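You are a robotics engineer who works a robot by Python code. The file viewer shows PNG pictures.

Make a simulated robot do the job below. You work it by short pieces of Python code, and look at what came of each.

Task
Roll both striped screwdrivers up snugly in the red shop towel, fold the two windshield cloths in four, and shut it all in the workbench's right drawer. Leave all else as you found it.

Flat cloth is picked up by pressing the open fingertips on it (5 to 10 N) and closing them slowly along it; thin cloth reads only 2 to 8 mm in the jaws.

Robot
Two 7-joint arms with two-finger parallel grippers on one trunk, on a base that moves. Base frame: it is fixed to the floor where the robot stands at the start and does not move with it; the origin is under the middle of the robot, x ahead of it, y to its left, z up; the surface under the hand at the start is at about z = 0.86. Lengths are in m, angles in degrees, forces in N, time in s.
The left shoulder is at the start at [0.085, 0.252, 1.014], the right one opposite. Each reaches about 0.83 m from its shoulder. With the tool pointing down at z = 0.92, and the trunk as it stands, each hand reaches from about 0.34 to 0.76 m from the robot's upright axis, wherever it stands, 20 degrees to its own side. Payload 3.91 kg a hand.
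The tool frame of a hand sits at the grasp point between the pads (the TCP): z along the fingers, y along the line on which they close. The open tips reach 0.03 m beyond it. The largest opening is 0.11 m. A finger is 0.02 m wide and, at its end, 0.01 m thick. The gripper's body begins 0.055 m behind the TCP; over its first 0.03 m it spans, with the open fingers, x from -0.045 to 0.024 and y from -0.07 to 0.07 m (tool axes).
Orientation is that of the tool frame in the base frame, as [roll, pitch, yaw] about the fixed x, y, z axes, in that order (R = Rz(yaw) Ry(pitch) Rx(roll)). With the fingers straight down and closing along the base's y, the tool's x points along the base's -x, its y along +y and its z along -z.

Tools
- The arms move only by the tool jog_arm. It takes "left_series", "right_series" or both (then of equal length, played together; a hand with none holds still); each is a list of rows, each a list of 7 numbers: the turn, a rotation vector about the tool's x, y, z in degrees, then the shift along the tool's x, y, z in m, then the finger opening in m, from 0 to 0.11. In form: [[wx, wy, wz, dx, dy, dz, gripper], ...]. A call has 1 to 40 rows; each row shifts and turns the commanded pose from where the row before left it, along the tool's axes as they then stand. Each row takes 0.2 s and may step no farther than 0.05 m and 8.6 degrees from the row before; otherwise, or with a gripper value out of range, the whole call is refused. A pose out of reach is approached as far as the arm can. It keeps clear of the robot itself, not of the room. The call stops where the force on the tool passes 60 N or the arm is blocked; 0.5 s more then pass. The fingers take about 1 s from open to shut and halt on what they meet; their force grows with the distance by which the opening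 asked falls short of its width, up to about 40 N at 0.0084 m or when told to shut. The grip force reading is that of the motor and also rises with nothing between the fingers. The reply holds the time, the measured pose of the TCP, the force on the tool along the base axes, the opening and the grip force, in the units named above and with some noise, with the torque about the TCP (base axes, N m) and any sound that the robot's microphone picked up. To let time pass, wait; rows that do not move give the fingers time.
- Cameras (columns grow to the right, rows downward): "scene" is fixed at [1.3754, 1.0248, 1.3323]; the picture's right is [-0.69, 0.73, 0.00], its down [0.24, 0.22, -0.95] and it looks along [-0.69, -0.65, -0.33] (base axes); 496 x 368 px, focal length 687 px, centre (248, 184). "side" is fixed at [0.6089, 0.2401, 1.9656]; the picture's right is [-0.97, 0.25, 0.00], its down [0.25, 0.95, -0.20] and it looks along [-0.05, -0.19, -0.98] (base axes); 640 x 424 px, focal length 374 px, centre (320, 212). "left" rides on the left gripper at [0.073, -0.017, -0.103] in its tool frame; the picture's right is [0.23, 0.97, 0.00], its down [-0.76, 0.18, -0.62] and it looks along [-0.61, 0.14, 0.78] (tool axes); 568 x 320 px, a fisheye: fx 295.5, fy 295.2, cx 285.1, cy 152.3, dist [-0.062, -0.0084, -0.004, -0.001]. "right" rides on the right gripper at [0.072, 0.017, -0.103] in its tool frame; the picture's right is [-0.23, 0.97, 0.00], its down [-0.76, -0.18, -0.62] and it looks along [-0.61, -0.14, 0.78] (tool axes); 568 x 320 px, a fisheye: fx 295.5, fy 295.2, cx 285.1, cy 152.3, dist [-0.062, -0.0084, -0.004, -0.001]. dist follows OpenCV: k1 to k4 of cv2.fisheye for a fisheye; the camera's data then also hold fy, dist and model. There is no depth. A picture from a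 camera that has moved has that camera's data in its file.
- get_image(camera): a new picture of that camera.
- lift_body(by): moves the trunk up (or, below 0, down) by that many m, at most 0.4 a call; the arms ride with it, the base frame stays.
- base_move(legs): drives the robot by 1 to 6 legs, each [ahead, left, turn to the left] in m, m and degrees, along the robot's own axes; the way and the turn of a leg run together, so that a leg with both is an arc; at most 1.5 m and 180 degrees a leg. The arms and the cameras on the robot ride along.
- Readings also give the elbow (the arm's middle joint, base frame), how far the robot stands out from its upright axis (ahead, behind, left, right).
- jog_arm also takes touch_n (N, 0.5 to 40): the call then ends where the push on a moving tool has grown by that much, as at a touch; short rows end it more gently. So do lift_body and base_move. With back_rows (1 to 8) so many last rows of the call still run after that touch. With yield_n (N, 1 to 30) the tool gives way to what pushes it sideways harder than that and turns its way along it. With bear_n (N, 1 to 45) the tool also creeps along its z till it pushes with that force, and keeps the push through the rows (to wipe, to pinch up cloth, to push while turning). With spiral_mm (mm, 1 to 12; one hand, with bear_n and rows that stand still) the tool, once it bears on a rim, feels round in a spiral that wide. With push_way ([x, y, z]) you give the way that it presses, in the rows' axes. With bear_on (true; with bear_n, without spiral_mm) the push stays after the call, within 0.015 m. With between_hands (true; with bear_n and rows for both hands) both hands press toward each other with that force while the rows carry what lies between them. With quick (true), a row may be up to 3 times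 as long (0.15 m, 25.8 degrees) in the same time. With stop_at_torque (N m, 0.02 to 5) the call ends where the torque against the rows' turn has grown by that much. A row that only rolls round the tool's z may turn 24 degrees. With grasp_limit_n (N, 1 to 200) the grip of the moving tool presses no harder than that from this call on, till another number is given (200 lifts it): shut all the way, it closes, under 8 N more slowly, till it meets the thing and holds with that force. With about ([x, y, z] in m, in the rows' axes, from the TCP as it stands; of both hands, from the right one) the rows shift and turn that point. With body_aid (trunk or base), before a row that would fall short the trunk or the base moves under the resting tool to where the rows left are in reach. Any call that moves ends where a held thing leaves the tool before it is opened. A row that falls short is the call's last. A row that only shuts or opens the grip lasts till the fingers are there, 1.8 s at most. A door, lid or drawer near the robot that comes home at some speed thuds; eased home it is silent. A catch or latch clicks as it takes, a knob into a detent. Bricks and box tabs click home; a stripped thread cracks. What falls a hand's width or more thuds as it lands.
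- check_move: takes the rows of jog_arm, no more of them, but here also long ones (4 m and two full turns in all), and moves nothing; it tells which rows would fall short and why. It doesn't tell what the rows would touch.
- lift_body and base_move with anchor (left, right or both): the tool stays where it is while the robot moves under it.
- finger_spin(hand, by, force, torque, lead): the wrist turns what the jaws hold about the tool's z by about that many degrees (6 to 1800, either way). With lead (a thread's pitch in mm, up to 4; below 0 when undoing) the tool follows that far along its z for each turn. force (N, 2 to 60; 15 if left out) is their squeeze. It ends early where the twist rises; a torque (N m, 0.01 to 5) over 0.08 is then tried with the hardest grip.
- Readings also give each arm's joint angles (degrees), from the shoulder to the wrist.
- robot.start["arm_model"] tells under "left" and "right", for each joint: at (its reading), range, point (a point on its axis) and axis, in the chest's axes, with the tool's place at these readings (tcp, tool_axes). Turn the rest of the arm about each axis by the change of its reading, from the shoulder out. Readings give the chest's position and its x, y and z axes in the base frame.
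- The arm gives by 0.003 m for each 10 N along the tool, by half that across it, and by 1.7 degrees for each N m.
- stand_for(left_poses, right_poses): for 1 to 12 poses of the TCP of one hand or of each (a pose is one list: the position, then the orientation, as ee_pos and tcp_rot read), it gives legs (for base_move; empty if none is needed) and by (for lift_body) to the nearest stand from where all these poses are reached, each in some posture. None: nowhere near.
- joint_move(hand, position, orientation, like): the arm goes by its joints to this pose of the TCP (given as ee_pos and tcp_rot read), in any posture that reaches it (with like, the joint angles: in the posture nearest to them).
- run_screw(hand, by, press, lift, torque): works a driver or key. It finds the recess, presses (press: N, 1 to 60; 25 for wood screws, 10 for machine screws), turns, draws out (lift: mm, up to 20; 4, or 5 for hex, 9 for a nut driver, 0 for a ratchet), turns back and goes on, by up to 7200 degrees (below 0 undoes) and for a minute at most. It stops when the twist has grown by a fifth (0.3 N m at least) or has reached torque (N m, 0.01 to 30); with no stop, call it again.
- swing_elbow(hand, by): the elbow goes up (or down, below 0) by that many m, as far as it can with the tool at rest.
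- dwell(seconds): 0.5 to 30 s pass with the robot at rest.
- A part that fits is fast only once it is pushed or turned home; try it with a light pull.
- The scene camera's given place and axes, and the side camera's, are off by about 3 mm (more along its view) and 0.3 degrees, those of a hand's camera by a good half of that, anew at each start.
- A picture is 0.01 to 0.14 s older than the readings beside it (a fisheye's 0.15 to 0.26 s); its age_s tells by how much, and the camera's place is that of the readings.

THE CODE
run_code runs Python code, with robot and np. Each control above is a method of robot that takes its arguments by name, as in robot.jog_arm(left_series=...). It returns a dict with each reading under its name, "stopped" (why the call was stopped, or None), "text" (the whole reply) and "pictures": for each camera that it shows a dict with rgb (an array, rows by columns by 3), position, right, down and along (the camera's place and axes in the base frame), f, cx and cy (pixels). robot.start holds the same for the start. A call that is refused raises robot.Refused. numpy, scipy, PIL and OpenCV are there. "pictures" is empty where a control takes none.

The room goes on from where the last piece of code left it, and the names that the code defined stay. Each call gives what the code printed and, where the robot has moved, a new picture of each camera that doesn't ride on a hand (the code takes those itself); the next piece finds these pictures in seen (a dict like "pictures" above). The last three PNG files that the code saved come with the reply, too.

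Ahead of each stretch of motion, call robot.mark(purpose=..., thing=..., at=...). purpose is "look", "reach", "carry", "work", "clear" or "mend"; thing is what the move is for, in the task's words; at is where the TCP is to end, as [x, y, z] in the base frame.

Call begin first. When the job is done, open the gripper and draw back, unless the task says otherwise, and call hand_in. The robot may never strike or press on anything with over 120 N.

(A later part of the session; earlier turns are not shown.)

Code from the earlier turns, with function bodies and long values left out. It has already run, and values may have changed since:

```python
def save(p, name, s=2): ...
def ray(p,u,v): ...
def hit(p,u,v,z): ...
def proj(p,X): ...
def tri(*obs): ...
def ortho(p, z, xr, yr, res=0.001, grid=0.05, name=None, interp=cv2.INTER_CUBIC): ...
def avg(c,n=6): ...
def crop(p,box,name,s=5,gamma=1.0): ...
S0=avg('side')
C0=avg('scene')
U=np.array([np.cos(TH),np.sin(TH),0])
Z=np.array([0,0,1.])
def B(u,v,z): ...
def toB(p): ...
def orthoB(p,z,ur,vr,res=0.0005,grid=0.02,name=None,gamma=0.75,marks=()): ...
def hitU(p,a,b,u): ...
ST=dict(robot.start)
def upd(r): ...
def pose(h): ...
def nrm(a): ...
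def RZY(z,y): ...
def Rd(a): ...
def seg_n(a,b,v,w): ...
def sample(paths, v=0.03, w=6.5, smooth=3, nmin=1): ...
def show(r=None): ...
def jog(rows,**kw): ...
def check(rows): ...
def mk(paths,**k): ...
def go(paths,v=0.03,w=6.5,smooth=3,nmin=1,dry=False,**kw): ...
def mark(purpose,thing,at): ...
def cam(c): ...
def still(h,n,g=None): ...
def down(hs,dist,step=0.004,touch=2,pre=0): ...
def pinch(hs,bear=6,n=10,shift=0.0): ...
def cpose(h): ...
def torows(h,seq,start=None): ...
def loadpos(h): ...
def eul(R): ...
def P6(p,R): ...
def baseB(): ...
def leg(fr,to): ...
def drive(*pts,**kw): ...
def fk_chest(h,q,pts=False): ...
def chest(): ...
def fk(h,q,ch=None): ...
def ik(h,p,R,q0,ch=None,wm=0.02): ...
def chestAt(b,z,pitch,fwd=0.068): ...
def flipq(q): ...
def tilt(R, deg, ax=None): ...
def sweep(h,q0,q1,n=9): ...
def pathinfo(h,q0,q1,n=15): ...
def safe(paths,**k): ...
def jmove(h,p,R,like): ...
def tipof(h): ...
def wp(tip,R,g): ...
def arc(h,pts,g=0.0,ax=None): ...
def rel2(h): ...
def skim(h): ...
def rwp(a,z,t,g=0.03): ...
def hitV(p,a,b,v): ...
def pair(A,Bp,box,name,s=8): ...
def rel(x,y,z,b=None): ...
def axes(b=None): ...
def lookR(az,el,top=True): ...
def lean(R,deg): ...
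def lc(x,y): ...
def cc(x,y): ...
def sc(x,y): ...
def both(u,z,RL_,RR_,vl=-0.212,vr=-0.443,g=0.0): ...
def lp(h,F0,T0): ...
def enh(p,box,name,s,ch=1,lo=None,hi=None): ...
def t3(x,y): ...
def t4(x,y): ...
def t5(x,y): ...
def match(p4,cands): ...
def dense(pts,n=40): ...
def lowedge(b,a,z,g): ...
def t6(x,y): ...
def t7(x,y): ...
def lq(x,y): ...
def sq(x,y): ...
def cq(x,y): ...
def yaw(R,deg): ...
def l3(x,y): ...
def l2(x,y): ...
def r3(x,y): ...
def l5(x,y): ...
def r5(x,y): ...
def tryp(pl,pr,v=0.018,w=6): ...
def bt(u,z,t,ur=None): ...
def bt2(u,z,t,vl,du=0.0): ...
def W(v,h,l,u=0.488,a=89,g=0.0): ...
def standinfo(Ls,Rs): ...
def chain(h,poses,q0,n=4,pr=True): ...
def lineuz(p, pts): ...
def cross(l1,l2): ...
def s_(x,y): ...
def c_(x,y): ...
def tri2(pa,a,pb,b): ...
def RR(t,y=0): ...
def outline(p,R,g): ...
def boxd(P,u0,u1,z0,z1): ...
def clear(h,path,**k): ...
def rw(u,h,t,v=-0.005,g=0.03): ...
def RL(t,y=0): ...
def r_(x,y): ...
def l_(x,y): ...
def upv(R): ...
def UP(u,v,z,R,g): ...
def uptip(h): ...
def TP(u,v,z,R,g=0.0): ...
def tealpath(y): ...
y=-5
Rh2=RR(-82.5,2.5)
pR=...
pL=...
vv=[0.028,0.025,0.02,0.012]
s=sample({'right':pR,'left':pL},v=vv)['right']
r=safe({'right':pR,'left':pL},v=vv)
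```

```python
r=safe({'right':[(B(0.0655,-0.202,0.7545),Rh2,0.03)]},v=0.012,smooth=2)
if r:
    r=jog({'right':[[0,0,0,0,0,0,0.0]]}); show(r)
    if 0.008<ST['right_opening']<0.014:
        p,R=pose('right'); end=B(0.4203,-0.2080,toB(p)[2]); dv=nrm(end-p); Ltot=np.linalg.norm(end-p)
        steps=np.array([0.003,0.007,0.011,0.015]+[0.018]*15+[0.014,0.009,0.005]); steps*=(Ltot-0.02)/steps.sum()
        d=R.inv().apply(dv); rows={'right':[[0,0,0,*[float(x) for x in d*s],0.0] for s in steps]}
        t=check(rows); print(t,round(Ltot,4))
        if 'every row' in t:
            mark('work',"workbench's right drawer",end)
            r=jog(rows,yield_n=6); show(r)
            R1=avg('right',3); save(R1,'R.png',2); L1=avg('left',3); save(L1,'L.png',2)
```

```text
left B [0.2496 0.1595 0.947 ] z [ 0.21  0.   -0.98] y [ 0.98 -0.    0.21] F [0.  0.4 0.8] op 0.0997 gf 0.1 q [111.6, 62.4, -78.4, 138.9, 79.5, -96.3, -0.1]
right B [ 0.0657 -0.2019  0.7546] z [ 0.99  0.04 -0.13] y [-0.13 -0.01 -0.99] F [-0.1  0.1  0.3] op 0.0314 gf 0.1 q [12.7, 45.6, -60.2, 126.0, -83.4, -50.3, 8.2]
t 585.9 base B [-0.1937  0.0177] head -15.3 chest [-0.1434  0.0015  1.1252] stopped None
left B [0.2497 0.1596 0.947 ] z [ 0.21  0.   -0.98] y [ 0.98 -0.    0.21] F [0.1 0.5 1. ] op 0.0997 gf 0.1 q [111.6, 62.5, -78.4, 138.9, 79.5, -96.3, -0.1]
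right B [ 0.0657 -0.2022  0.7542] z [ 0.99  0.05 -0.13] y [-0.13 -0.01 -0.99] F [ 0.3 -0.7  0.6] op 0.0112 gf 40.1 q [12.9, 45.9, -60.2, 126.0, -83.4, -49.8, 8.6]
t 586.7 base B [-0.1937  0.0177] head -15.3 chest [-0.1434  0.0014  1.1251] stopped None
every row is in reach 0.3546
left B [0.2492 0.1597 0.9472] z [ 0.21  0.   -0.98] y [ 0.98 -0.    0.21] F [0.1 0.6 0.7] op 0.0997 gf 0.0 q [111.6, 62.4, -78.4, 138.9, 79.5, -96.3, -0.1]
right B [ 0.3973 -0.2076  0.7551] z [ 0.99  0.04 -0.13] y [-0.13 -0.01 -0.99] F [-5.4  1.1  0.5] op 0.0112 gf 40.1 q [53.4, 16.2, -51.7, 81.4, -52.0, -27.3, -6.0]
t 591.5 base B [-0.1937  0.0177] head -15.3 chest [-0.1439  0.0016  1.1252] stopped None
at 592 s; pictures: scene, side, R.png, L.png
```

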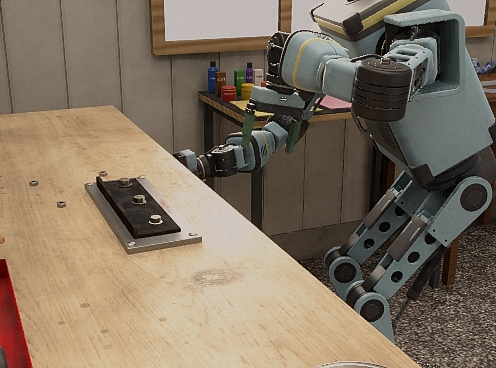

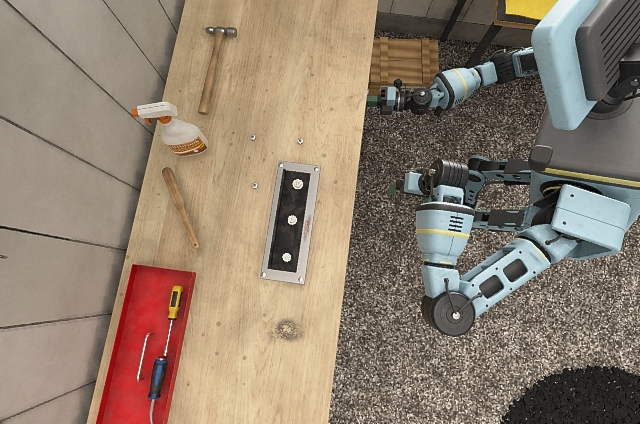

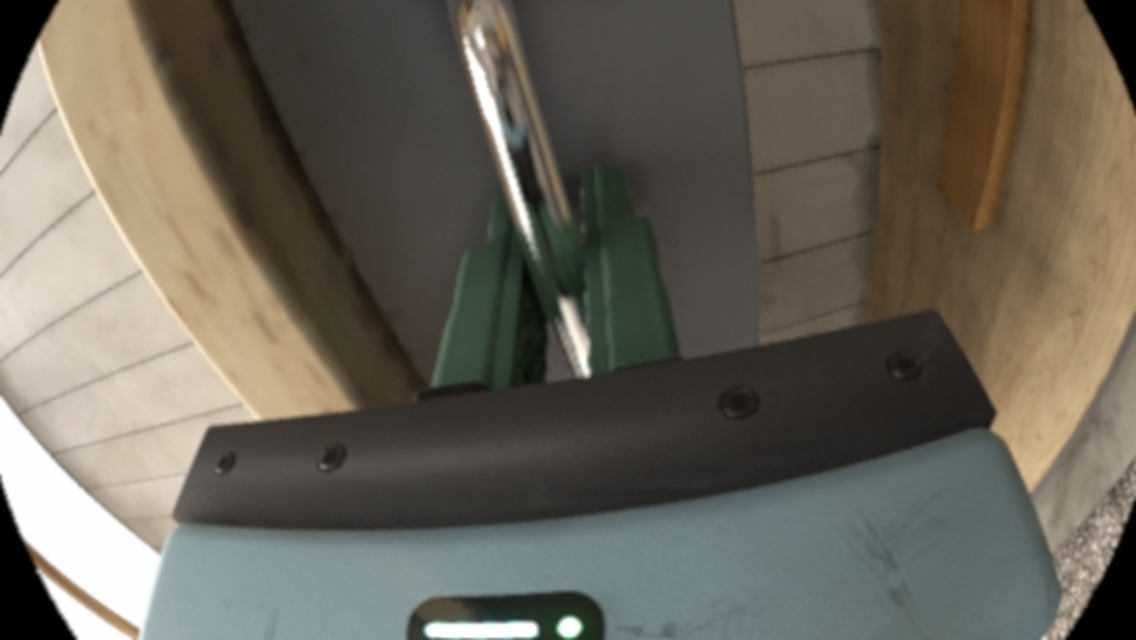

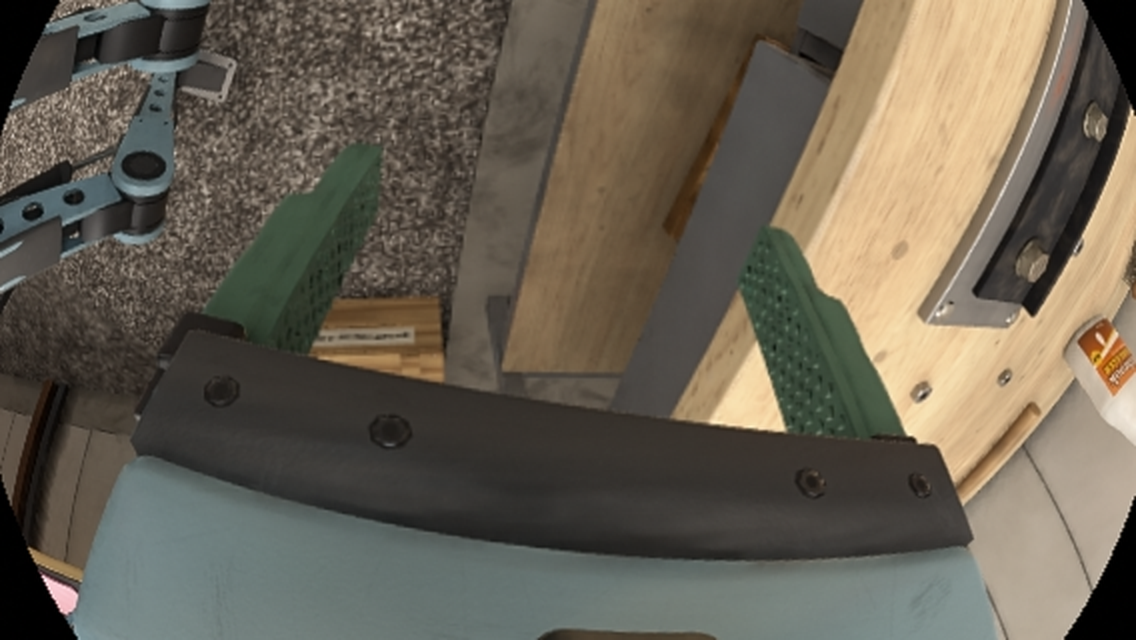

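```python
p,R=pose('right'); d=R.inv().apply(dv)
r=jog({'right':[[0,0,0,*[float(x) for x in d*0.003],0.0] for _ in range(12)]},touch_n=10); show(r)
print([l for l in r['text'].split('\n') if 'sound' in l or 'heard' in l or 'click' in l])
L1=avg('left',4); enh(L1,(330,0,450,90),'l.png',8,lo=10,hi=150)
```

```text
left B [0.2493 0.1599 0.9471] z [ 0.21  0.   -0.98] y [ 0.98 -0.    0.21] F [0.3 0.4 0.9] op 0.0997 gf 0.1 q [111.6, 62.5, -78.4, 138.9, 79.5, -96.3, -0.1]
right B [ 0.4202 -0.2078  0.7551] z [ 0.99  0.04 -0.13] y [-0.13 -0.   -0.99] F [-3.3  1.5  0.3] op 0.0112 gf 40.2 q [55.9, 13.5, -50.7, 75.8, -53.1, -24.7, -4.9]
t 594.0 base B [-0.1936  0.0177] head -15.3 chest [-0.1437  0.0017  1.1252] stopped stopped in row 10 (right hand): the force on the tool changed by as much as was asked; the commanded pose now lies on the row's line, as far along as the tool got
['heard: click']
at 594 s; pictures: scene, side, l.png
```

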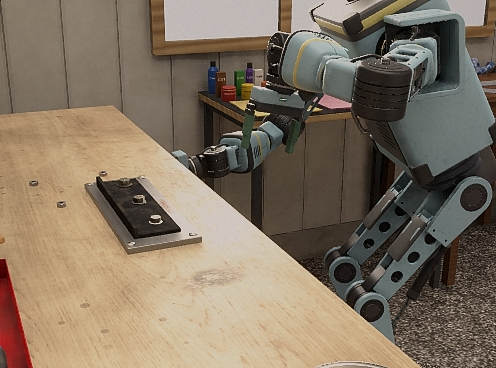

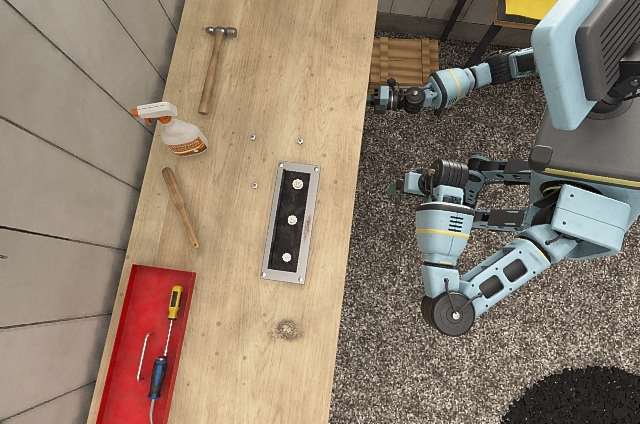

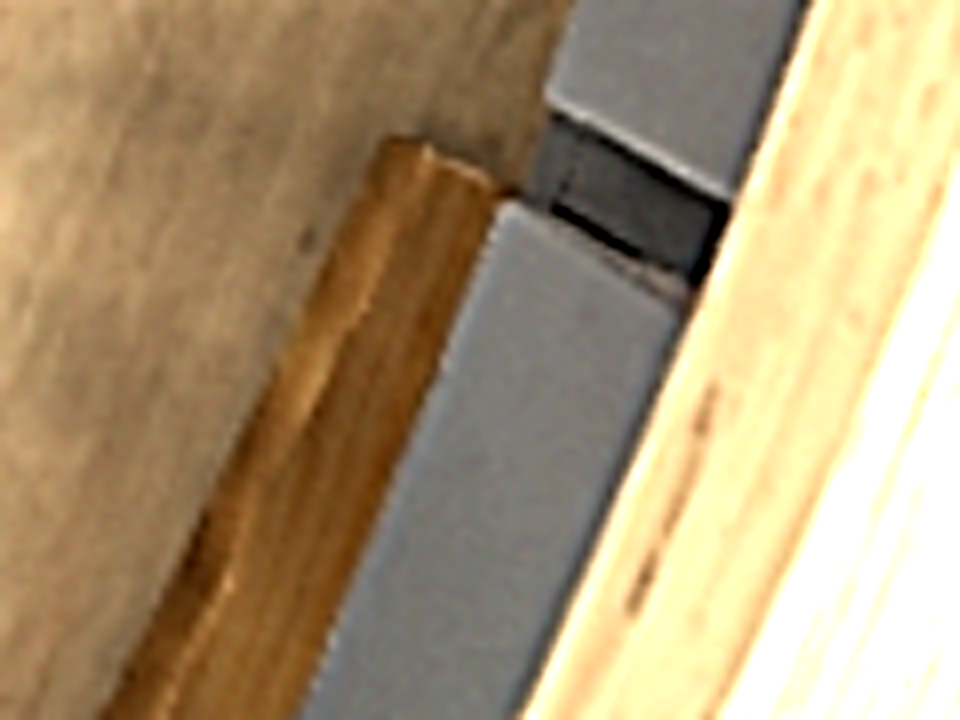

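```python
mark('clear',"workbench's right drawer",B(0.25,-0.23,0.80))
r=jog({'right':[[0,0,0,0,0,0,0.04]]})
p,R=pose('right')
r=safe({'right':[(p-U*0.055+Z*0.003,R,0.045),(B(0.25,-0.23,0.80),RR(-72,2),0.10)]},v=[0.014,0.025])
S1=avg('side',5); C1=avg('scene',5); L1=avg('left',4)
from PIL import Image
Image.fromarray(np.hstack([np.asarray(S0['rgb'],np.uint8),np.asarray(S1['rgb'],np.uint8)])).resize((1920,636),Image.LANCZOS).save('cmp_side.png')
Image.fromarray(np.hstack([np.asarray(C0['rgb'],np.uint8),np.asarray(C1['rgb'],np.uint8)])).resize((1984,736),Image.LANCZOS).save('cmp_scene.png')
enh(L1,(330,0,450,90),'l.png',6,lo=10,hi=150)
```

```text
left B [0.2495 0.1596 0.947 ] z [ 0.21  0.   -0.98] y [ 0.98 -0.    0.21] F [0.1 0.5 0.7] op 0.0997 gf 0.0 q [111.6, 62.5, -78.4, 138.9, 79.5, -96.3, -0.1]
right B [ 0.2496 -0.2295  0.7993] z [ 0.95  0.04 -0.3 ] y [-0.3  -0.01 -0.95] F [0.1 0.  0.4] op 0.1003 gf 0.1 q [44.6, 38.5, -56.9, 121.1, -27.7, -49.9, -22.8]
t 597.3 base B [-0.1937  0.0177] head -15.3 chest [-0.1434  0.0015  1.125 ] stopped None
at 597 s; pictures: scene, side, cmp_side.png, cmp_scene.png, l.png
```

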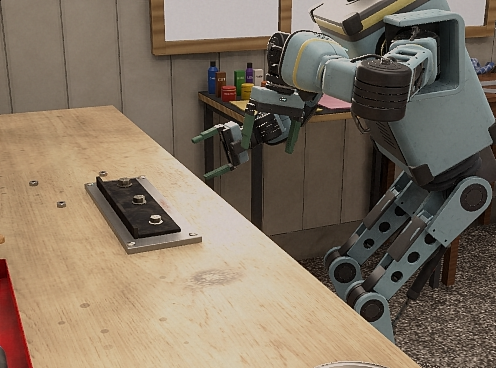

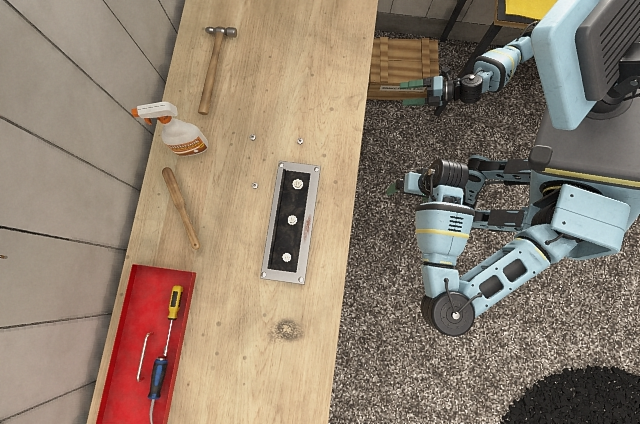

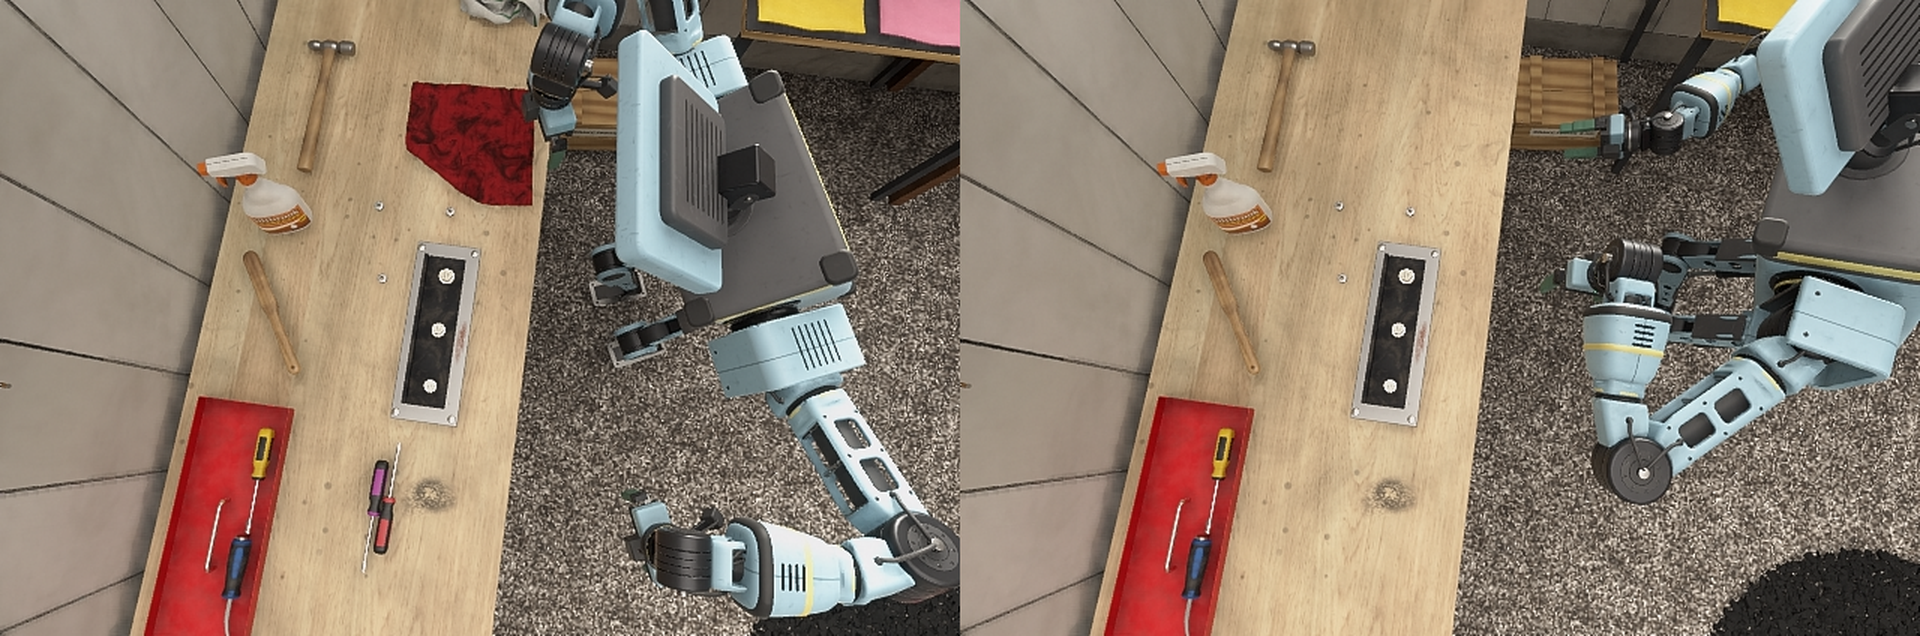

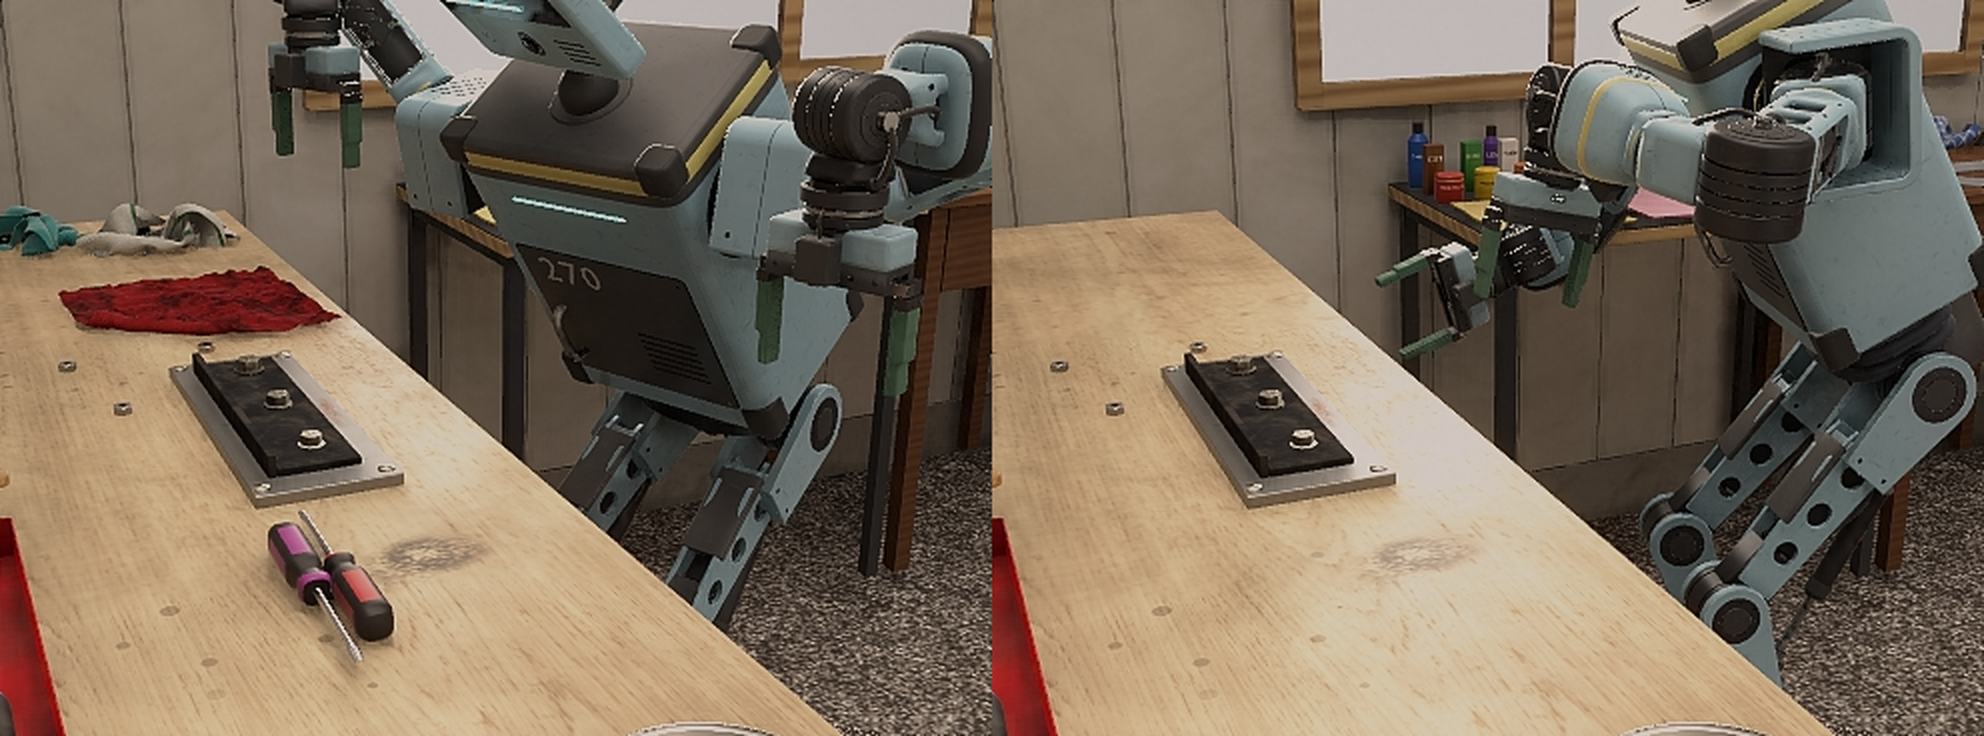

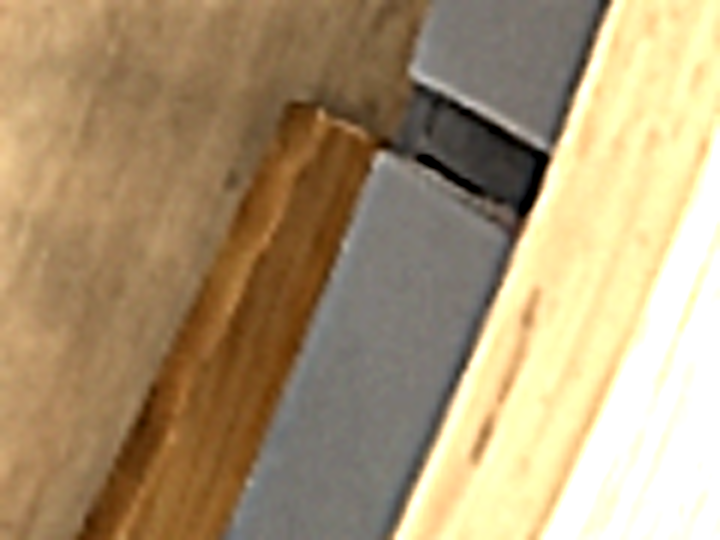

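Request:
hand_in()

```text
Handed in.
```

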